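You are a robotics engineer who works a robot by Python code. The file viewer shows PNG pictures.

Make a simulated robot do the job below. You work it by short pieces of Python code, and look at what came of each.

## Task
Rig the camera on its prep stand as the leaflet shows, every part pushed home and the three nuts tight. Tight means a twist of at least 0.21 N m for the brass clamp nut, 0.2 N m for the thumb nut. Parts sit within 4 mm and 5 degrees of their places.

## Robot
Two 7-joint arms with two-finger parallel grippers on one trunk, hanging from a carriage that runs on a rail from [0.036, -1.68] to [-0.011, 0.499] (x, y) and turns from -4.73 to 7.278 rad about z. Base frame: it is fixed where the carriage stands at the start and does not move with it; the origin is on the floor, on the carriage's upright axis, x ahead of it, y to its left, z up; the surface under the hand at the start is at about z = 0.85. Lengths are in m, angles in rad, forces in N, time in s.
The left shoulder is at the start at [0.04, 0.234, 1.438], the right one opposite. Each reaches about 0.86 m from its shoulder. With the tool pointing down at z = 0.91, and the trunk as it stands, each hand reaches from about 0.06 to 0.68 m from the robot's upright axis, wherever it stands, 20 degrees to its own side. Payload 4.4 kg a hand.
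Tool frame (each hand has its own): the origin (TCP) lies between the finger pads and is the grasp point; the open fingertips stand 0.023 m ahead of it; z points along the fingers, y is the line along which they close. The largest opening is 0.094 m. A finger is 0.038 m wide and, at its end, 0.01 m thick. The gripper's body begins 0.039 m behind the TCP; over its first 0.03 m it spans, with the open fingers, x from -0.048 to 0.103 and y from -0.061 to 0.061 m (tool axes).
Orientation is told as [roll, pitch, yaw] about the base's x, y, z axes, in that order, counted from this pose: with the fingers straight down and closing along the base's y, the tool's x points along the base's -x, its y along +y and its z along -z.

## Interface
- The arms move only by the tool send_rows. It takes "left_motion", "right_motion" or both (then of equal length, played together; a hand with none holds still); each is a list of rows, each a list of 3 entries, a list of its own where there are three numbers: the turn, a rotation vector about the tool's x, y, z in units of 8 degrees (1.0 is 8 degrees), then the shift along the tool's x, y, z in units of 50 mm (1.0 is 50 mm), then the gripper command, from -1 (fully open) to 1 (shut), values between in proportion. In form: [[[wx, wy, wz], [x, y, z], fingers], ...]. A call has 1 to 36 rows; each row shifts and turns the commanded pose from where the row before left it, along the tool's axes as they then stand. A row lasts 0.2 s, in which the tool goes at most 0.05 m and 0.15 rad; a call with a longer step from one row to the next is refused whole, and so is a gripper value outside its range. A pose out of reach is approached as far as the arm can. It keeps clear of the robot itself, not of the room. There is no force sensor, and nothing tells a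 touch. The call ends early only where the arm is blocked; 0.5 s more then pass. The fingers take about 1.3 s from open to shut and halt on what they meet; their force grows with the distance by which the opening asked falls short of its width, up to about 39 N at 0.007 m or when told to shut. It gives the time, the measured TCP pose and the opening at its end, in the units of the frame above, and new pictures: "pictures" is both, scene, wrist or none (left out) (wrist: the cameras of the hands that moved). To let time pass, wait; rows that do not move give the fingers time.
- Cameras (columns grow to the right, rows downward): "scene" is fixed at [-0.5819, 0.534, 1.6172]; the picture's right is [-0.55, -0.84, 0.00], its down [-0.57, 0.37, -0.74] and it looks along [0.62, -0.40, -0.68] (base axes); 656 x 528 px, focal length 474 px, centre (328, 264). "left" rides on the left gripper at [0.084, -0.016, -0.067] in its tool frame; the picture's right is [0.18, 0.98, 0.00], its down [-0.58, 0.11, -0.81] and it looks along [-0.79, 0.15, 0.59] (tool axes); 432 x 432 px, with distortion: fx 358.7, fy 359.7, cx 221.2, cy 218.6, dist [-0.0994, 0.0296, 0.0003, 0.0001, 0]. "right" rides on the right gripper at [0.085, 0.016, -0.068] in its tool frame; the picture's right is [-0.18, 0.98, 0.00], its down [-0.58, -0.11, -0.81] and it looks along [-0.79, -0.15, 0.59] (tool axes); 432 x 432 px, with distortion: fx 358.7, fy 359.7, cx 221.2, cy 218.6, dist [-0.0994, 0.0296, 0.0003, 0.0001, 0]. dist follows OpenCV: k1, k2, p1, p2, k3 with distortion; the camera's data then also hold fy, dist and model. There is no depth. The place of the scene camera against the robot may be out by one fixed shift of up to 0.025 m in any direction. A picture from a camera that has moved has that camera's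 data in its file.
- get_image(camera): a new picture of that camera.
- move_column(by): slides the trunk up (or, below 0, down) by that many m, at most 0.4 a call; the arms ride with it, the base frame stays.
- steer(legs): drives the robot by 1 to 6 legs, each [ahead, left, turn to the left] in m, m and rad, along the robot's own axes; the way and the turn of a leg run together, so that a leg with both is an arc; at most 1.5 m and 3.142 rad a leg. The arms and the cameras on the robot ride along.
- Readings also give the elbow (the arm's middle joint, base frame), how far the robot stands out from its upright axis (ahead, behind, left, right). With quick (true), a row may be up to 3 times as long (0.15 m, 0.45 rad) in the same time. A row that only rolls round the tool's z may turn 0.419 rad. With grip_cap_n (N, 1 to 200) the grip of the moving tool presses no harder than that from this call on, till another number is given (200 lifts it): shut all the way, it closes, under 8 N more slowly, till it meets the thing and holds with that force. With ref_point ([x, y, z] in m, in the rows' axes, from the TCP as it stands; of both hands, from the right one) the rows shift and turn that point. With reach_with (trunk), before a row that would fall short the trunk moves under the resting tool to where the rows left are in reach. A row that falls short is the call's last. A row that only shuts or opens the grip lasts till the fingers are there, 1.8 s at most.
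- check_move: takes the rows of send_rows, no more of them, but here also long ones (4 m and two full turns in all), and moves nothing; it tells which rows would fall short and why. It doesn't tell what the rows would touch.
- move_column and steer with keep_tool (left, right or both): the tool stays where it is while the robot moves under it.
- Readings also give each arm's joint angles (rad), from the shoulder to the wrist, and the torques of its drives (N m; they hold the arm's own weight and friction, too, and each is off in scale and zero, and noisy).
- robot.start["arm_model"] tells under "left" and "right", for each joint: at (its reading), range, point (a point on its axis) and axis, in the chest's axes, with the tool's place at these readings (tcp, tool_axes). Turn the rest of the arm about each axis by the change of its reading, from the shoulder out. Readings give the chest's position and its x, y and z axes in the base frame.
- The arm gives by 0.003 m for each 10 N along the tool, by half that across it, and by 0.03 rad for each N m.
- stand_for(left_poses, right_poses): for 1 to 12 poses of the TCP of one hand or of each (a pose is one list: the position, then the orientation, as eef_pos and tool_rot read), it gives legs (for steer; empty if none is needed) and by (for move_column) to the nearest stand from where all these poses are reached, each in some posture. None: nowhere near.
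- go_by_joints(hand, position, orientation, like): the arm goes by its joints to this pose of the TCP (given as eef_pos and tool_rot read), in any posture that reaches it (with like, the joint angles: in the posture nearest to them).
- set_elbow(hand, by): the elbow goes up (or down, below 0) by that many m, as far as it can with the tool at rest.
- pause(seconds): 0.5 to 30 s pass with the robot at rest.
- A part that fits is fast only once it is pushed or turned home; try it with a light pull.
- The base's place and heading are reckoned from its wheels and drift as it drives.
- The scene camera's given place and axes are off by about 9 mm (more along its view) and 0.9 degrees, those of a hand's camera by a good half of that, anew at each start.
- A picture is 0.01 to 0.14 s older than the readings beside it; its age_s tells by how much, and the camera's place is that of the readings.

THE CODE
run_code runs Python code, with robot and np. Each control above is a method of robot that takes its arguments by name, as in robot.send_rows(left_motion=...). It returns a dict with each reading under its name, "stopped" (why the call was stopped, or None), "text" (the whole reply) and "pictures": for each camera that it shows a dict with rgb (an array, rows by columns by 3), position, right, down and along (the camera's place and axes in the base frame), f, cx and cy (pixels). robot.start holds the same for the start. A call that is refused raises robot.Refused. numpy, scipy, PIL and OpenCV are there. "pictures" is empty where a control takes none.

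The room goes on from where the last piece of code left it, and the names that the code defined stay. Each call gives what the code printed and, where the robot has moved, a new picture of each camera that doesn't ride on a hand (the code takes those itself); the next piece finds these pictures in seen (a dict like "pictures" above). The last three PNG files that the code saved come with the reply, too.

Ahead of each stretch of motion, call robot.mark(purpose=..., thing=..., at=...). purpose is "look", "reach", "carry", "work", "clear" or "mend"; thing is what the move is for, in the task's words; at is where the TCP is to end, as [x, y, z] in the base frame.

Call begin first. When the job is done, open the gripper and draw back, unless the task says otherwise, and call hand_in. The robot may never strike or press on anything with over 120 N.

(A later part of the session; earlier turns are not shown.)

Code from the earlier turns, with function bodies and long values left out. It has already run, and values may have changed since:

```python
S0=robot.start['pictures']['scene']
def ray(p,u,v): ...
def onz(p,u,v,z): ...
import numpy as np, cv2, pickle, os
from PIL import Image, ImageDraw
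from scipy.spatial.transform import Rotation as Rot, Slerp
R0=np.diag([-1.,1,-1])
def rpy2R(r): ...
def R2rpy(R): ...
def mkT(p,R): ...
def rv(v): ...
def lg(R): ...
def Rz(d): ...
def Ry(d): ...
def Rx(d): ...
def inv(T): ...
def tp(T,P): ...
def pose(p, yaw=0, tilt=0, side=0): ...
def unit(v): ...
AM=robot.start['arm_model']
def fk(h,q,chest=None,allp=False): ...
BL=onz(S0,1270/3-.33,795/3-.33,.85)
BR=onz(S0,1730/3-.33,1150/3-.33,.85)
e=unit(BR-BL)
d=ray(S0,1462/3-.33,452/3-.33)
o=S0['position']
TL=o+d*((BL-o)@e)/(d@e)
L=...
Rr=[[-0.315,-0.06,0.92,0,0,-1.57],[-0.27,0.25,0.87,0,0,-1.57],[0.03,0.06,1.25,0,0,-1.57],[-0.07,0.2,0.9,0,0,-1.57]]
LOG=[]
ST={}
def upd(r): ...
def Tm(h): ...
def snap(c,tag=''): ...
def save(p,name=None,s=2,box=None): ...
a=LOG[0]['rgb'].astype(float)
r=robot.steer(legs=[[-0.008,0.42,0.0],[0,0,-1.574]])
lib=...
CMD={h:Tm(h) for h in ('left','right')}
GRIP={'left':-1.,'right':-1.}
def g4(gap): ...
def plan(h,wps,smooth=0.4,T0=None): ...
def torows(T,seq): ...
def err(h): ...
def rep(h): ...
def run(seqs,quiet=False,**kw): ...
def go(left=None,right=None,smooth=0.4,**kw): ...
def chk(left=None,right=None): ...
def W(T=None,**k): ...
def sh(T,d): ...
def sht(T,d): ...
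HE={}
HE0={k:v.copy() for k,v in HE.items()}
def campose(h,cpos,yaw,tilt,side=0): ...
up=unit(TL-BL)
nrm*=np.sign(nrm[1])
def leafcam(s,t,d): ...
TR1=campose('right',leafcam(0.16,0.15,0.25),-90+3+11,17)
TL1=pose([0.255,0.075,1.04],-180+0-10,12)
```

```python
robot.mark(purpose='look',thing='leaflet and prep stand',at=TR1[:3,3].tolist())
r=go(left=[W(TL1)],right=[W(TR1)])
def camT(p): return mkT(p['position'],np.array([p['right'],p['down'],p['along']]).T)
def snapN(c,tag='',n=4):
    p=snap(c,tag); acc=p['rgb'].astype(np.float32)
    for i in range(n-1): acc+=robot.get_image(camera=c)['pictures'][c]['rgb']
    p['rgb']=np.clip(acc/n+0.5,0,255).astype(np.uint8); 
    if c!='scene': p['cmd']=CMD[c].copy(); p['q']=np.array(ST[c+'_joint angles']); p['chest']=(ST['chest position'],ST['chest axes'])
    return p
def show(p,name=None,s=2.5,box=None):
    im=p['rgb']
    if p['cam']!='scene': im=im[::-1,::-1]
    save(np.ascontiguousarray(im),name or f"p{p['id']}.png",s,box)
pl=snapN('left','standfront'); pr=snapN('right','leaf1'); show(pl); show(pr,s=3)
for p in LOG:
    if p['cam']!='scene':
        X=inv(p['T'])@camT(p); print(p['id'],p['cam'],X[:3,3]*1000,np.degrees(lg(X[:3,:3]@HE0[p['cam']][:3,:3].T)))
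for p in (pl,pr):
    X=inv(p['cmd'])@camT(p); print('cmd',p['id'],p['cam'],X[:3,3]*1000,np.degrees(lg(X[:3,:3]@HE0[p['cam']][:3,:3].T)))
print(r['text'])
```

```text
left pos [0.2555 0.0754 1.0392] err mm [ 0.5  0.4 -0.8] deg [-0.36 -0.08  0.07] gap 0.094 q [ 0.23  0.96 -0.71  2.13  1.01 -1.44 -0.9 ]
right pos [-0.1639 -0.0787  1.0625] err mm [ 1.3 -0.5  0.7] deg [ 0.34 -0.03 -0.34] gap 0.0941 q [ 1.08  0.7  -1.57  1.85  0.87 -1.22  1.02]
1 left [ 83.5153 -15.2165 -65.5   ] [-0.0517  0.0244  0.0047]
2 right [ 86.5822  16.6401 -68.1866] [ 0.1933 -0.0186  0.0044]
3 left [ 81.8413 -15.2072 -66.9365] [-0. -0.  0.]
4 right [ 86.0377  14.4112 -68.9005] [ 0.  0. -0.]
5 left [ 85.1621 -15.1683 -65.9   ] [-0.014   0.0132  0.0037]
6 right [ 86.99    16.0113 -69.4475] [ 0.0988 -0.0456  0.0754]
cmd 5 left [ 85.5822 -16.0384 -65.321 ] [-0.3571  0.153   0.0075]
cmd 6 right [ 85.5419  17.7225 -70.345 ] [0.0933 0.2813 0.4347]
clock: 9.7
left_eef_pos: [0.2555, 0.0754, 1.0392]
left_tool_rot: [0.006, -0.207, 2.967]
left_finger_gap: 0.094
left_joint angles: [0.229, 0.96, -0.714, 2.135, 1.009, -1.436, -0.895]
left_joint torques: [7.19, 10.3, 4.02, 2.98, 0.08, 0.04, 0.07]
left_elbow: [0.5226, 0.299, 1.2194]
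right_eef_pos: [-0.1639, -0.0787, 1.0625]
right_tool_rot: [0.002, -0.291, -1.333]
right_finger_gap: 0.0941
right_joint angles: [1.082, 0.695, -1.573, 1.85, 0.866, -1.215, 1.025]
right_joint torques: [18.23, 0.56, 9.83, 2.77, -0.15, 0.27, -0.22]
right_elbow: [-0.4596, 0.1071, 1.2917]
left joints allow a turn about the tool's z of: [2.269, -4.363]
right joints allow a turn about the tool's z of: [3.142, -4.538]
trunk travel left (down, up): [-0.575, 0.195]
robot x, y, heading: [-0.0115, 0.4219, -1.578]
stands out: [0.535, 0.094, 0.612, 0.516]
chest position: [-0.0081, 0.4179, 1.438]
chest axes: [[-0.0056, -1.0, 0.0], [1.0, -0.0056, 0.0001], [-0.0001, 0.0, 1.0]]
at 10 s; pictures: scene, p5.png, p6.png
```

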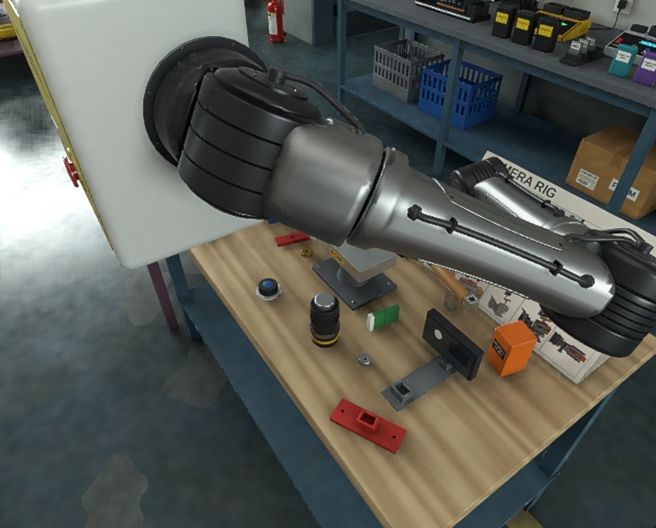

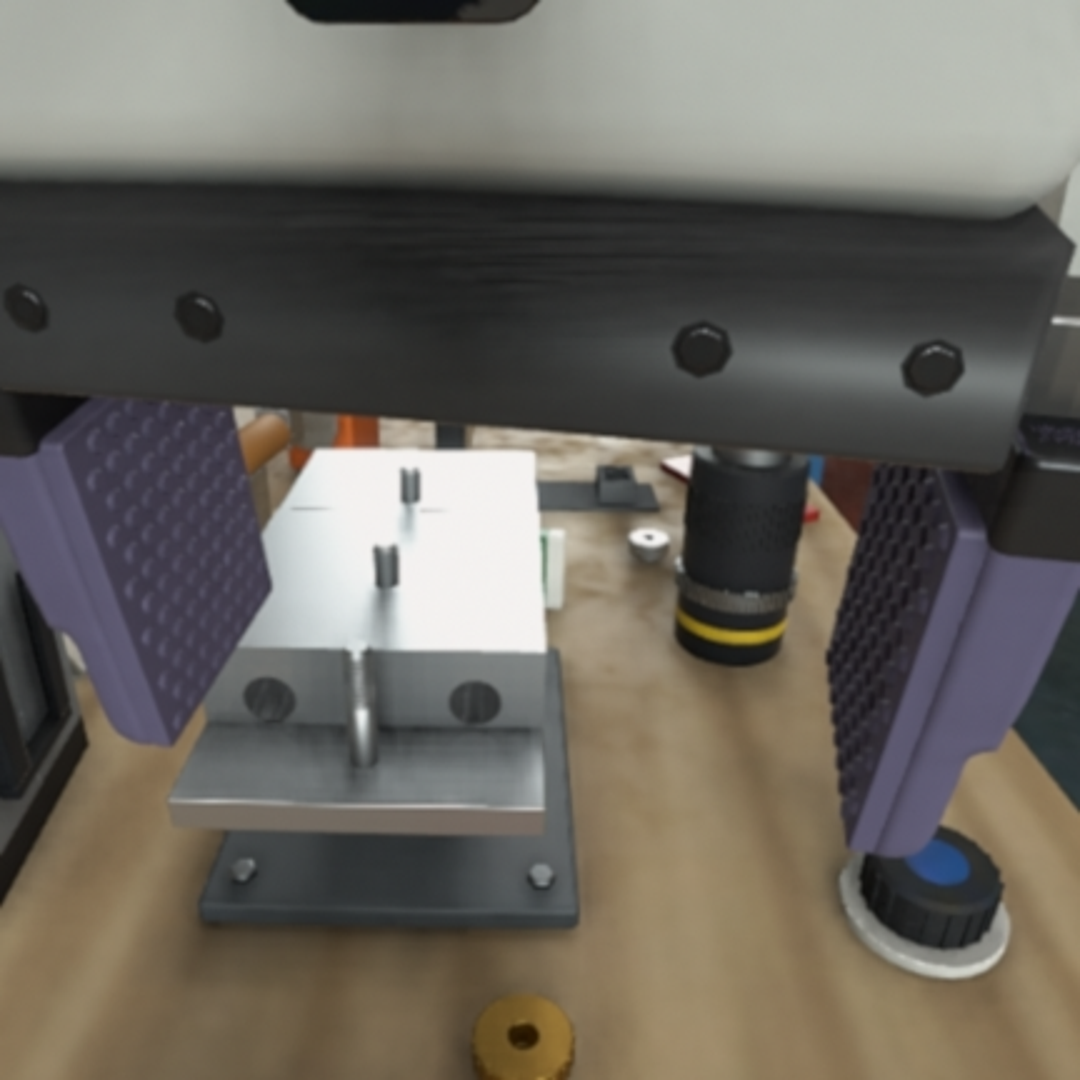

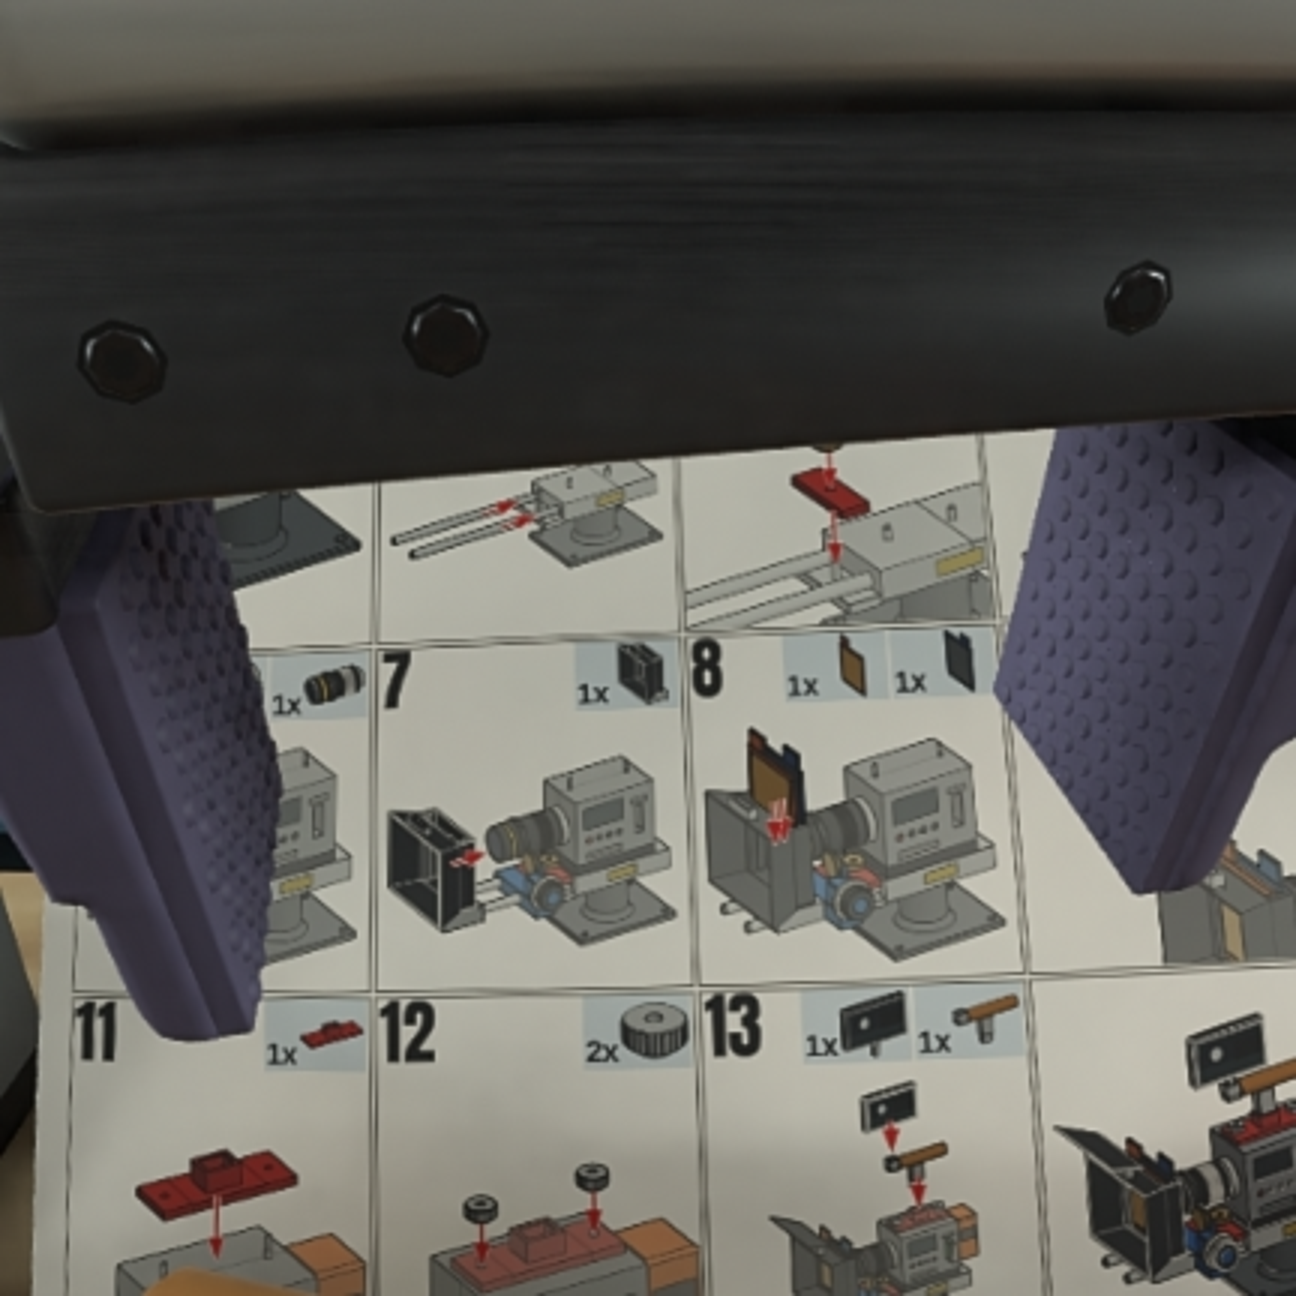

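```python
TR2=campose('right',leafcam(0.325,0.205,0.235),-90+3+11,17)
TL2=pose([0.21,0.175,1.04],-140,-2)
print(TR2[:3,3])
robot.mark(purpose='look',thing='leaflet and prep stand',at=TR2[:3,3].tolist())
r=go(left=[W(TL2)],right=[W(TR2)])
pl=snapN('left','stand2'); pr=snapN('right','leaf2'); show(pl); show(pr,s=3)
def chestT(p): return mkT(p['chest'][0],np.array(p['chest'][1]).T)
def stats(ps):
  for p in ps:
    if p['cam']!='scene' and 'cmd' in p:
        C=camT(p); F=fk(p['cam'],p['q'],chestT(p))
        print(p['id'],p['cam'],*[f"{n} {np.round((inv(T)@C)[:3,3]*1000,1)} {np.round(np.degrees(lg((inv(T)@C)[:3,:3]@HE0[p['cam']][:3,:3].T)),2)}" for n,T in (('read',p['T']),('cmd',p['cmd']),('fk',F))])
stats(LOG)
```

```text
[-0.328  -0.1263  1.1026]
left pos [0.2107 0.1744 1.0395] err mm [ 0.7 -0.6 -0.5] deg [ 0.08 -0.09  0.03] gap 0.094 q [-0.    0.78 -0.72  2.4   0.58 -1.82  0.16]
right pos [-0.3279 -0.1256  1.1025] err mm [ 0.1  0.7 -0.1] deg [ 0.34 -0.03 -0.23] gap 0.0941 q [ 1.17  0.98 -1.54  1.73  1.13 -1.06  0.6 ]
5 left read [ 85.2 -15.2 -65.9] [-0.01  0.01  0.  ] cmd [ 85.6 -16.  -65.3] [-0.36  0.15  0.01] fk [ 84.9 -16.2 -65.7] [ 0.01  0.13 -0.09]
6 right read [ 87.   16.  -69.4] [ 0.1  -0.05  0.08] cmd [ 85.5  17.7 -70.3] [0.09 0.28 0.43] fk [ 87.1  16.4 -69.5] [ 0.16 -0.02  0.06]
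7 left read [ 85.6 -15.2 -65.8] [ 0.    0.03 -0.05] cmd [ 85.5 -14.4 -65.5] [ 0.    0.15 -0.08] fk [ 85.7 -15.2 -66.3] [ 0.01  0.01 -0.08]
8 right read [ 85.   15.2 -68. ] [ 0.12 -0.08  0.  ] cmd [ 85.2  15.8 -68.6] [0.08 0.24 0.25] fk [ 84.5  16.6 -68.5] [ 0.15 -0.02  0.14]
at 12 s; pictures: scene, p7.png, p8.png
```

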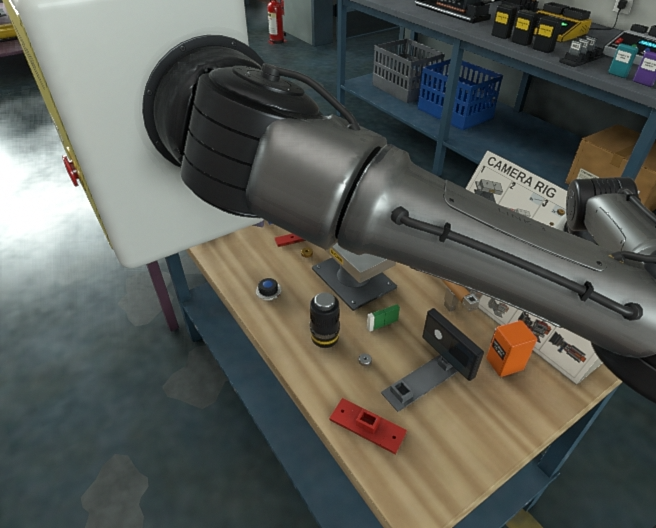

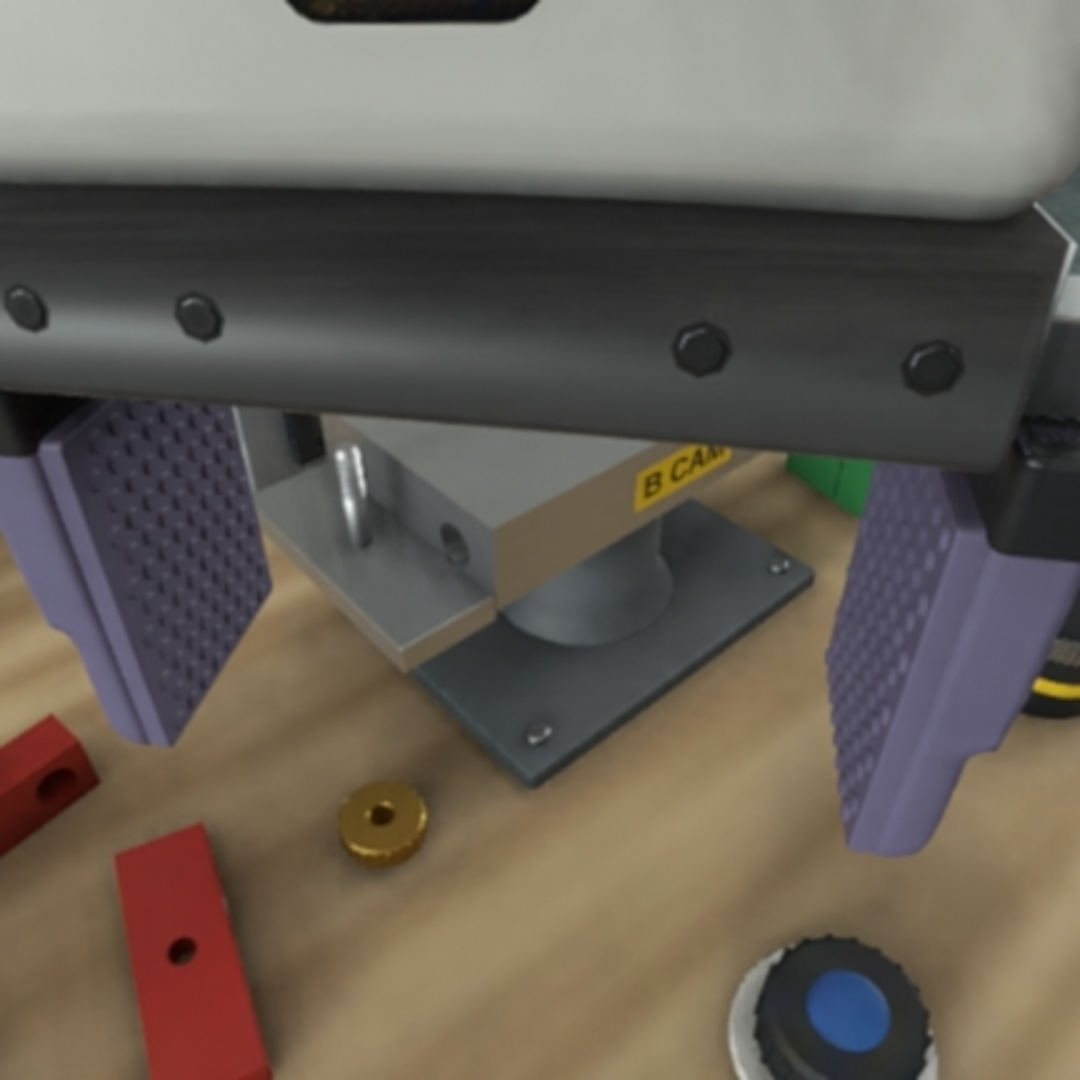

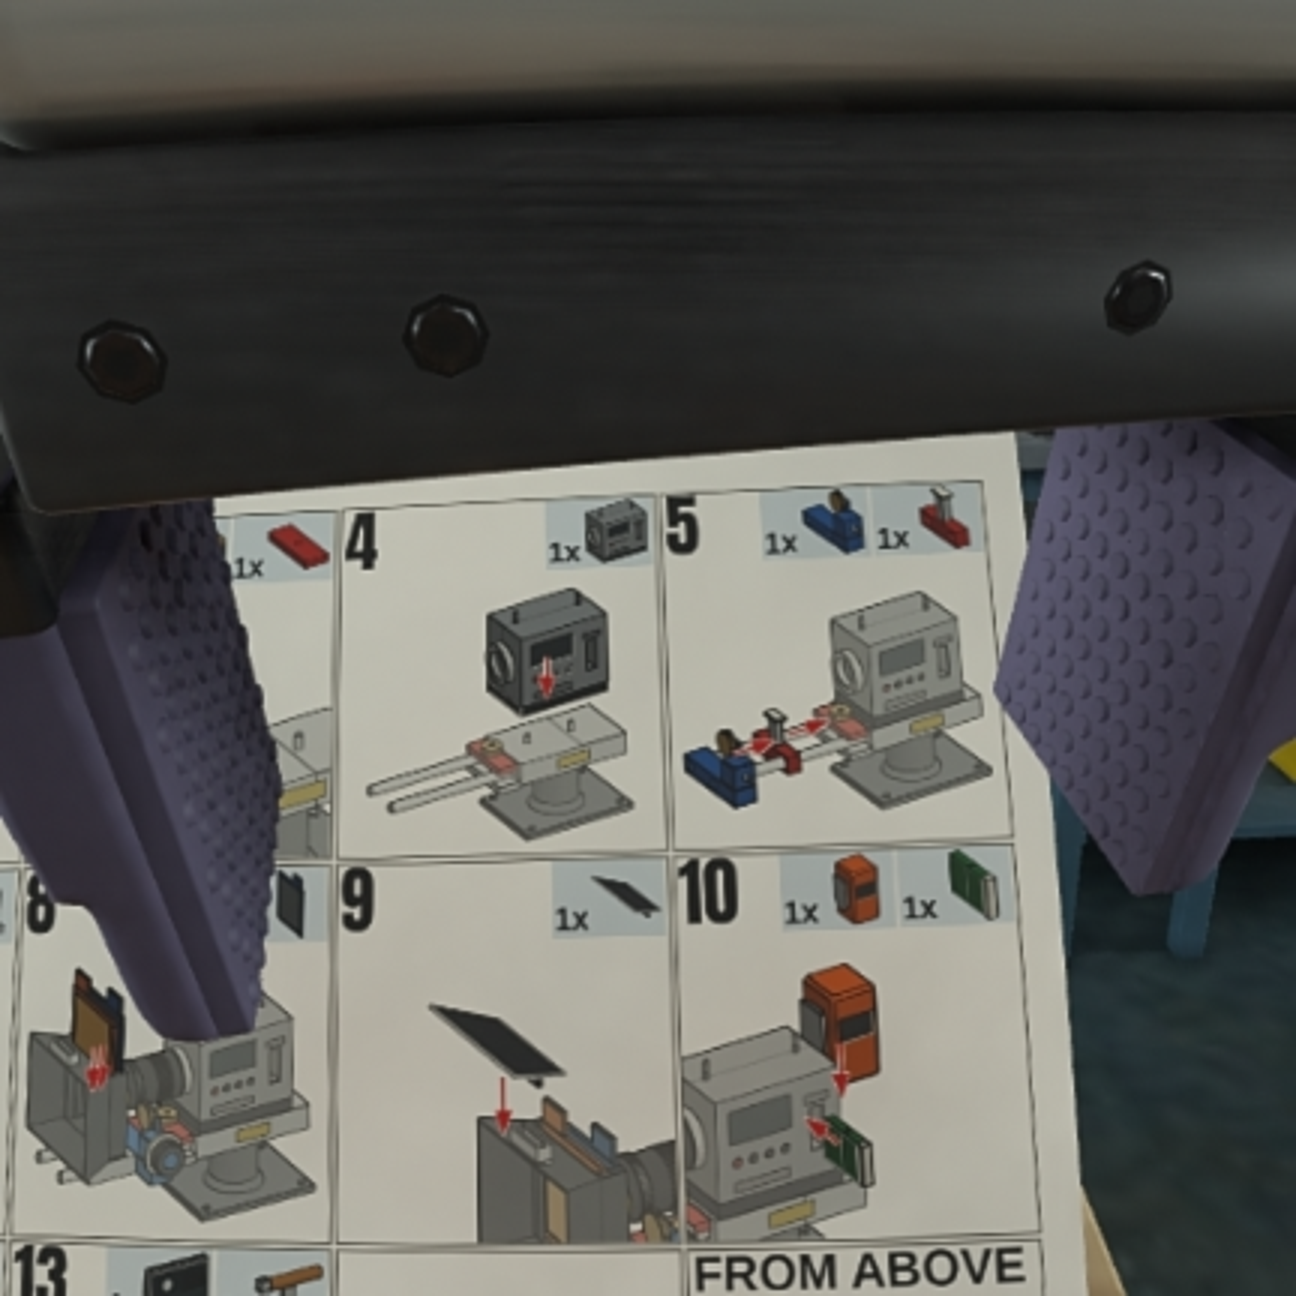

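```python
def height_scene(b,t,z0=0.85):
    B=onz(S0,b[0]/3-.33,b[1]/3-.33,z0); d=ray(S0,t[0]/3-.33,t[1]/3-.33); o=S0['position']
    s=((B-o)[:2]@d[:2])/(d[:2]@d[:2]); return B,(o+s*d)
print('battery',height_scene((1505,1128),(1528,1035)))
print('monitor top',[onz(S0,1445/3,1052/3,z) for z in (0.95,0.97,0.99)])
TR3=campose('right',[-0.335,-0.035,1.068],-90+3+11,0)
TL3=pose([0.56,0.26,1.03],-180,0)
print(TR3[:3,3])
chk(left=[W(TL3)],right=[W(TR3)])
```

```text
battery (array([-0.3264, -0.0279,  0.85  ]), array([-0.3188, -0.0243,  0.9392]))
monitor top [array([-0.3058,  0.0344,  0.95  ]), array([-0.3141,  0.0494,  0.97  ]), array([-0.3224,  0.0643,  0.99  ])]
[-0.3282 -0.122   0.9991]
left 11 rows: every row is in reach
right 5 rows: every row is in reach
at 12 s; pictures: scene
```

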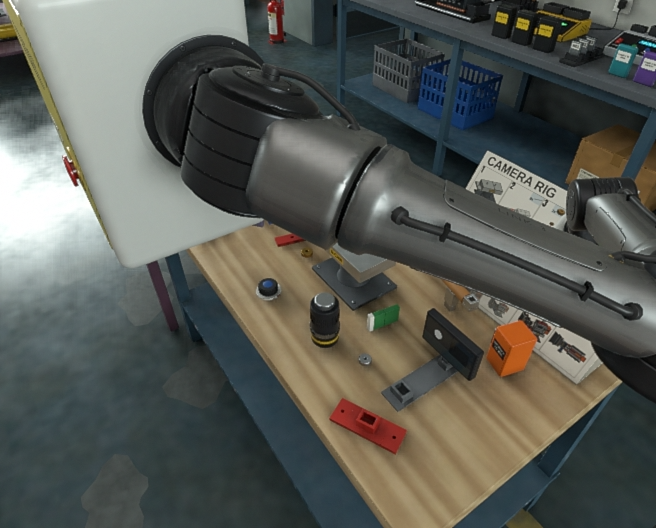

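```python
lib = r'''
DIST=np.array([-0.0994,0.0296,0.0003,0.0001,0.]); KH=np.array([[358.7,0,221.2],[0,359.7,218.6],[0,0,1]])
HE={'left':mkT([0.0842,-0.0157,-0.0665],HE0['left'][:3,:3]),'right':mkT([0.0855,0.0158,-0.0683],rv(np.radians([0.12,-0.04,0.04]))@HE0['right'][:3,:3])}
HEG={k:v.copy() for k,v in HE.items()}
def fuse(p):
    Ts=[p['T'],camT(p)@inv(HEG[p['cam']])]; wp=[1/.4**2,1/.8**2]; wr=[1,1]
    if 'q' in p: Ts.append(fk(p['cam'],p['q'],chestT(p))); wp.append(1/.6**2); wr.append(0.5)
    pos=np.average([T[:3,3] for T in Ts],0,wp)
    R=Rot.from_matrix([T[:3,:3] for T in Ts]).mean(wr).as_matrix()
    return mkT(pos,R)
def toolT(p):
    if 'Tf' not in p: p['Tf']=fuse(p)
    return p.get('Tv',p['Tf'])
SCT=camT(LOG[0]); U,_,Vt=np.linalg.svd(SCT[:3,:3]); SCT[:3,:3]=U@Vt
def CT(p): return SCT if p['cam']=='scene' else toolT(p)@HE[p['cam']]
def projC(C,P,scene=False):
    X=(np.atleast_2d(P)-C[:3,3])@C[:3,:3]; z=np.maximum(X[:,2],1e-4); x=X[:,0]/z; y=X[:,1]/z
    if scene: return np.c_[474.4*x+328+PPO[0],474.4*y+264+PPO[1]]
    r2=np.minimum(x*x+y*y,3); k=1+DIST[0]*r2+DIST[1]*r2*r2
    xd=x*k+2*DIST[2]*x*y+DIST[3]*(r2+2*x*x); yd=y*k+DIST[2]*(r2+2*y*y)+2*DIST[3]*x*y
    return np.c_[358.7*xd+221.2+PPO[0],359.7*yd+218.6+PPO[1]]
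PPO=(-0.5,-0.5)
def proj(p,P): return projC(CT(p),P,p['cam']=='scene')
def P_(i): return LOG[i] if not isinstance(i,dict) else i
def px(i,u,v,s=2.5,o=(0,0)):
    """shown (flipped, scaled) picture coords -> raw pixel"""
    p=P_(i); u=(u+.5)/s+o[0]-.5; v=(v+.5)/s+o[1]-.5
    return np.array([u,v]) if p['cam']=='scene' else np.array([431-u,431-v])
def rayp(i,uv,C=None):
    p=P_(i); C=CT(p) if C is None else C; u=uv[0]-PPO[0]; v=uv[1]-PPO[1]
    if p['cam']=='scene': x=(u-328)/474.4; y=(v-264)/474.4
    else: x,y=cv2.undistortPointsIter(np.array([[[u,v]]],float),KH,DIST,None,None,(3,30,1e-9))[0,0]
    return C[:3,3],unit(C[:3,:3]@[x,y,1])
def tri(*obs,s=2.5,v=True):
    A=np.zeros((3,3)); b=np.zeros(3); rs=[]
    for ob in obs:
        o,d=rayp(ob[0],px(ob[0],ob[1],ob[2],*(ob[3:] if len(ob)>3 else (s,)))); M=np.eye(3)-np.outer(d,d); A+=M; b+=M@o; rs.append((M,o))
    X=np.linalg.solve(A,b)
    if v: print(np.round(X,4),'miss mm',[round(float(np.linalg.norm(M@(X-o))*1000),1) for M,o in rs])
    return X
def onp(i,u,v,z=None,s=2.5,o=(0,0),plane=None):
    O,d=rayp(i,px(i,u,v,s,o))
    if plane is None: plane=([0,0,z],[0,0,1])
    n=np.array(plane[1],float); return O+d*((np.array(plane[0])-O)@n)/(d@n)
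'''
open('lib2.py','w').write(lib); exec(lib)
tri((6,1027,975),(8,333,1238),s=3); tri((6,996,620),(8,337,860),s=3);tri((6,697,989),(8,12,1237),s=3)
print('stand'); 
tri((5,546,651),(7,494,528)); tri((5,544,809),(7,402,652)); tri((5,475,702),(7,455,543)); tri((5,523,1035),(7,381,813)); tri((5,578,915),(7,531,779)); tri((5,936,862),(7,848,1012))
```

```text
[-0.246  -0.1952  0.9357] miss mm [1.4, 1.4]
[-0.245  -0.24    1.0107] miss mm [0.4, 0.4]
[-0.1658 -0.1929  0.9342] miss mm [0.6, 0.6]
stand
[0.1475 0.0823 0.9578] miss mm [0.9, 0.9]
[0.1806 0.0828 0.9319] miss mm [1.2, 1.2]
[0.1482 0.0634 0.9411] miss mm [0.8, 0.8]
[0.1944 0.0796 0.8642] miss mm [0.7, 0.7]
[0.1467 0.0968 0.8587] miss mm [0.5, 0.5]
[0.1378 0.2146 0.8745] miss mm [0.9, 0.9]
at 12 s; pictures: none, as the robot has not moved
```

```python
TR3=campose('right',[-0.325,-0.055,1.062],-90+3+11,0)
TL3=pose([0.57,0.245,1.03],-180,0)
robot.mark(purpose='reach',thing='rods',at=TL3[:3,3].tolist())
r=go(left=[W(pose([0.39,0.215,1.06],-160,0)),W(TL3)],right=[W(TR3)])
pl=snapN('left','rods'); pr=snapN('right','leaf3',8); show(pl); show(pr,s=5,box=(60,170,380,432))
stats(LOG[-2:])
```

```text
left pos [0.5696 0.2451 1.0285] err mm [-0.4  0.1 -1.5] deg [-0.17  0.23  0.21] gap 0.094 q [-0.68  1.96 -0.73  1.96  0.87 -0.14 -0.57]
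right pos [-0.3225 -0.1411  0.9959] err mm [-2.9  0.7  2.2] deg [-0.06 -0.25  0.03] gap 0.0941 q [ 1.1   0.73 -1.61  1.3   1.31 -1.14  0.38]
9 left read [ 85.2 -14.4 -67.8] [-0.05  0.22 -0.03] cmd [ 85.  -15.  -65.9] [-0.22 -0.01 -0.24] fk [ 85.2 -14.8 -67.1] [ 0.01  0.08 -0.04]
10 right read [ 86.   16.8 -69. ] [ 0.16 -0.03  0.1 ] cmd [ 87.5  13.9 -71.1] [-0.07 -0.14  0.08] fk [ 85.3  16.  -68.8] [0.09 0.03 0.12]
at 15 s; pictures: scene, p9.png, p10.png
```

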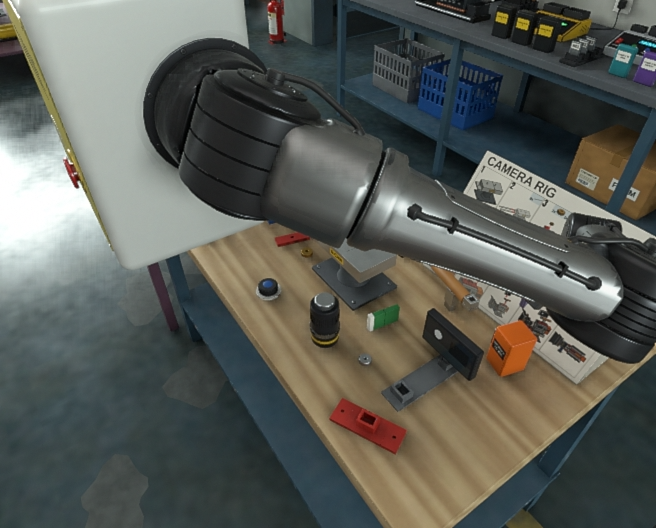

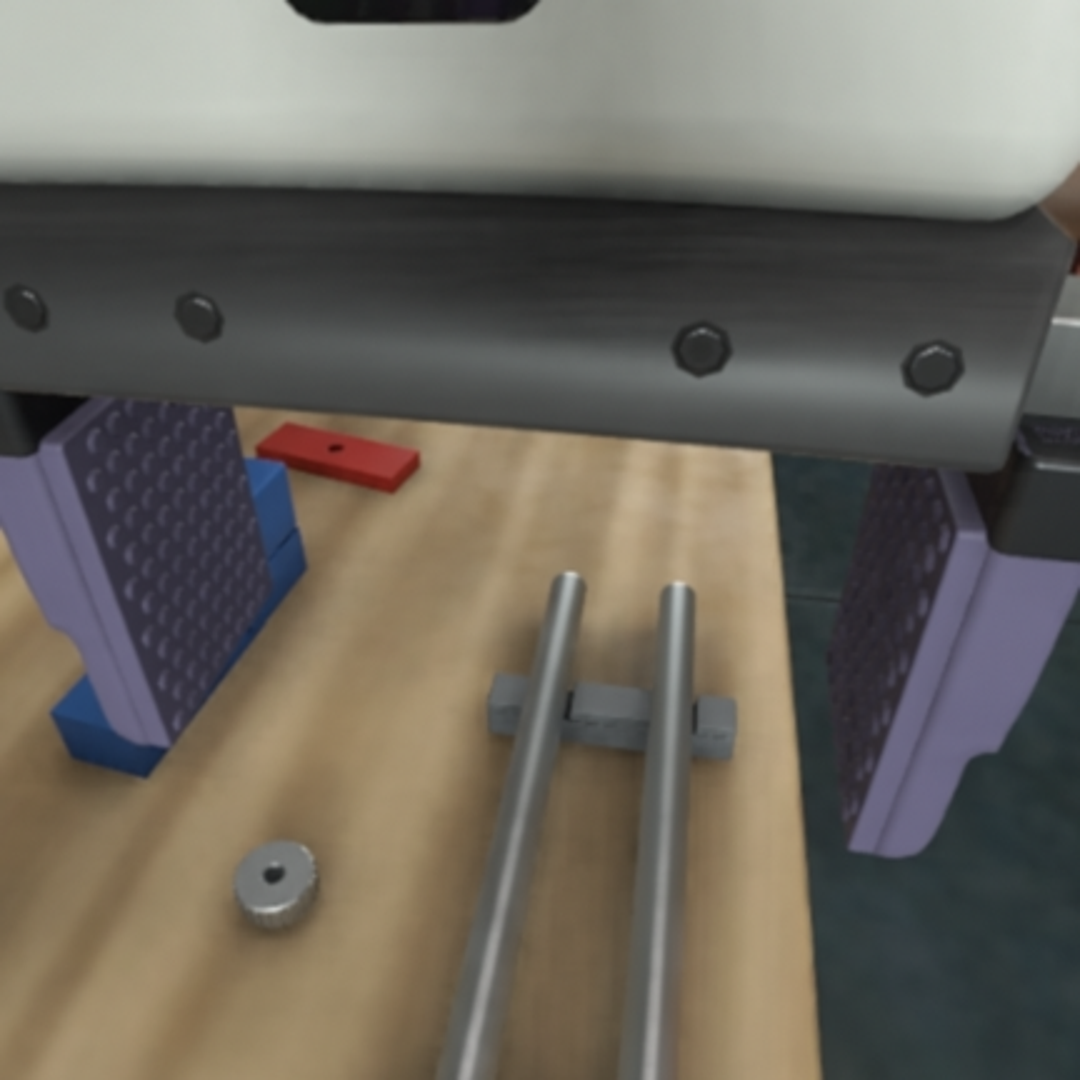

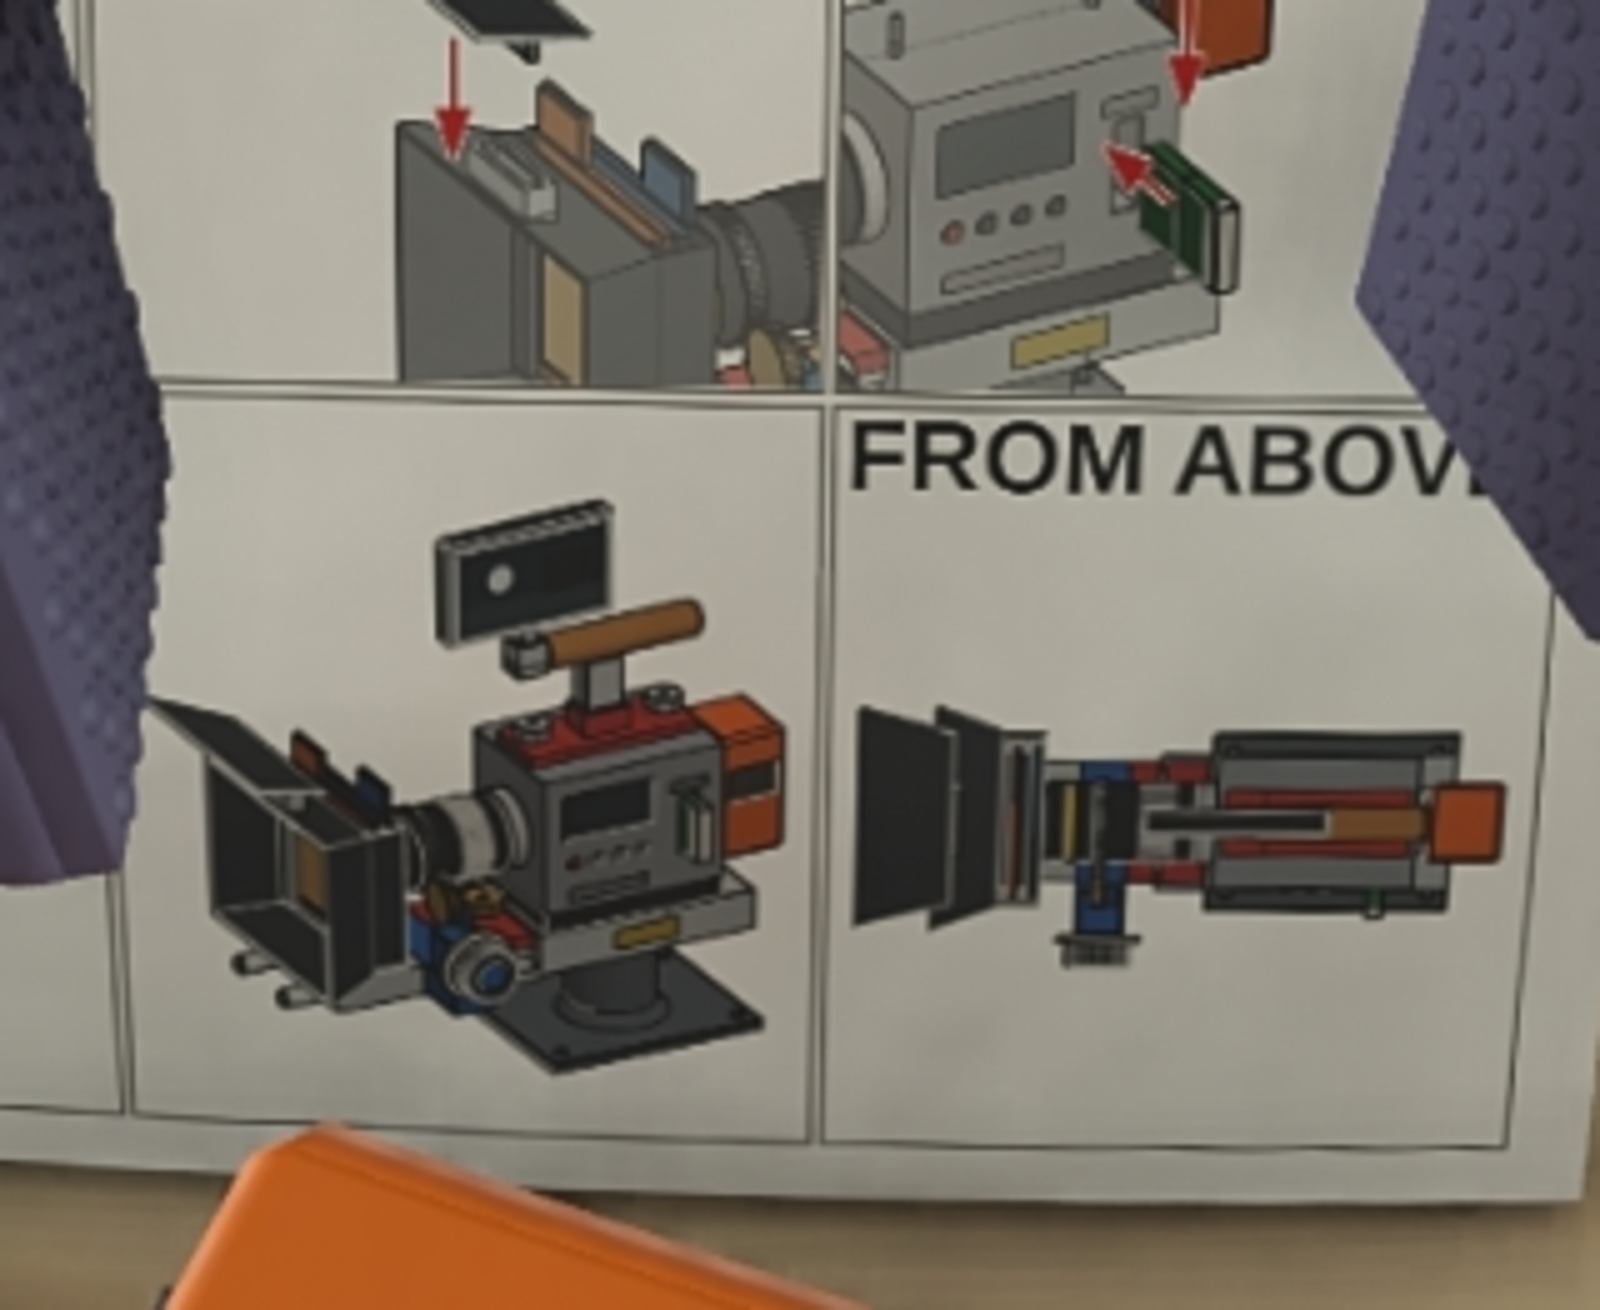

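```python
print(ST['text'])
def rectify(i,quad,out,s,o=(0,0)):
    p=P_(i); K=KH.copy(); K[:2,2]+=PPO
    raw=np.array([px(i,u,v,s,o) for u,v in quad])
    n=cv2.undistortPoints(raw[:,None,:],K,DIST)[:,0]
    H=cv2.getPerspectiveTransform(np.float32([[0,0],[out[0],0],out,[0,out[1]]]),np.float32(n))
    g=np.stack(np.meshgrid(np.arange(out[0]),np.arange(out[1])),-1).reshape(-1,2).astype(np.float64)
    q=np.c_[g,np.ones(len(g))]@H.T; q=q/q[:,2:]
    uv=projC(np.eye(4),q).reshape(out[1],out[0],2).astype(np.float32)
    return cv2.remap(p['rgb'],uv[...,0],uv[...,1],cv2.INTER_LANCZOS4)
a=rectify(10,[(836,408),(1568,416),(1505,1146),(822,1141)],(1800,1950),5,(60,170))
def sharpen(a,sg,k): 
    f=a.astype(float); return np.clip(f+k*(f-cv2.GaussianBlur(f,(0,0),sg)),0,255)
a=(255*(sharpen(a,10,0.8)/255)**0.65).astype(np.uint8)
Image.fromarray(a[650:1550]).save('above.png'); ABOVE=a
b=rectify(10,[(88,392),(824,407),(810,1140),(134,1112)],(1500,1625),5,(60,170))
b=(255*(sharpen(b,8,0.8)/255)**0.65).astype(np.uint8); Image.fromarray(b).save('final.png')
show(LOG[4],'p4z.png',s=8,box=(200,260,380,400))
```

```text
clock: 14.9
left_eef_pos: [0.5696, 0.2451, 1.0285]
left_tool_rot: [0.003, -0.004, -3.138]
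left_finger_gap: 0.094
left_joint angles: [-0.682, 1.955, -0.731, 1.962, 0.873, -0.145, -0.574]
left_joint torques: [5.04, 14.11, -2.05, -1.95, -0.18, -0.22, 0.12]
left_elbow: [0.578, 0.2803, 1.5168]
right_eef_pos: [-0.3225, -0.1411, 0.9959]
right_tool_rot: [0.004, -0.002, -1.326]
right_finger_gap: 0.0941
right_joint angles: [1.1, 0.73, -1.606, 1.302, 1.309, -1.143, 0.384]
right_joint torques: [19.3, 1.63, 9.02, 0.59, 0.09, 0.14, -0.27]
right_elbow: [-0.4685, 0.1141, 1.3001]
left joints allow a turn about the tool's z of: [4.712, -4.189]
right joints allow a turn about the tool's z of: [2.618, -3.316]
trunk travel left (down, up): [-0.575, 0.195]
robot x, y, heading: [-0.0115, 0.4219, -1.578]
stands out: [0.616, 0.094, 0.695, 0.531]
chest position: [-0.0083, 0.4192, 1.4366]
chest axes: [[-0.0056, -1.0, -0.0001], [1.0, -0.0056, 0.0], [0.0, -0.0001, 1.0]]
at 15 s; pictures: above.png, final.png, p4z.png
```

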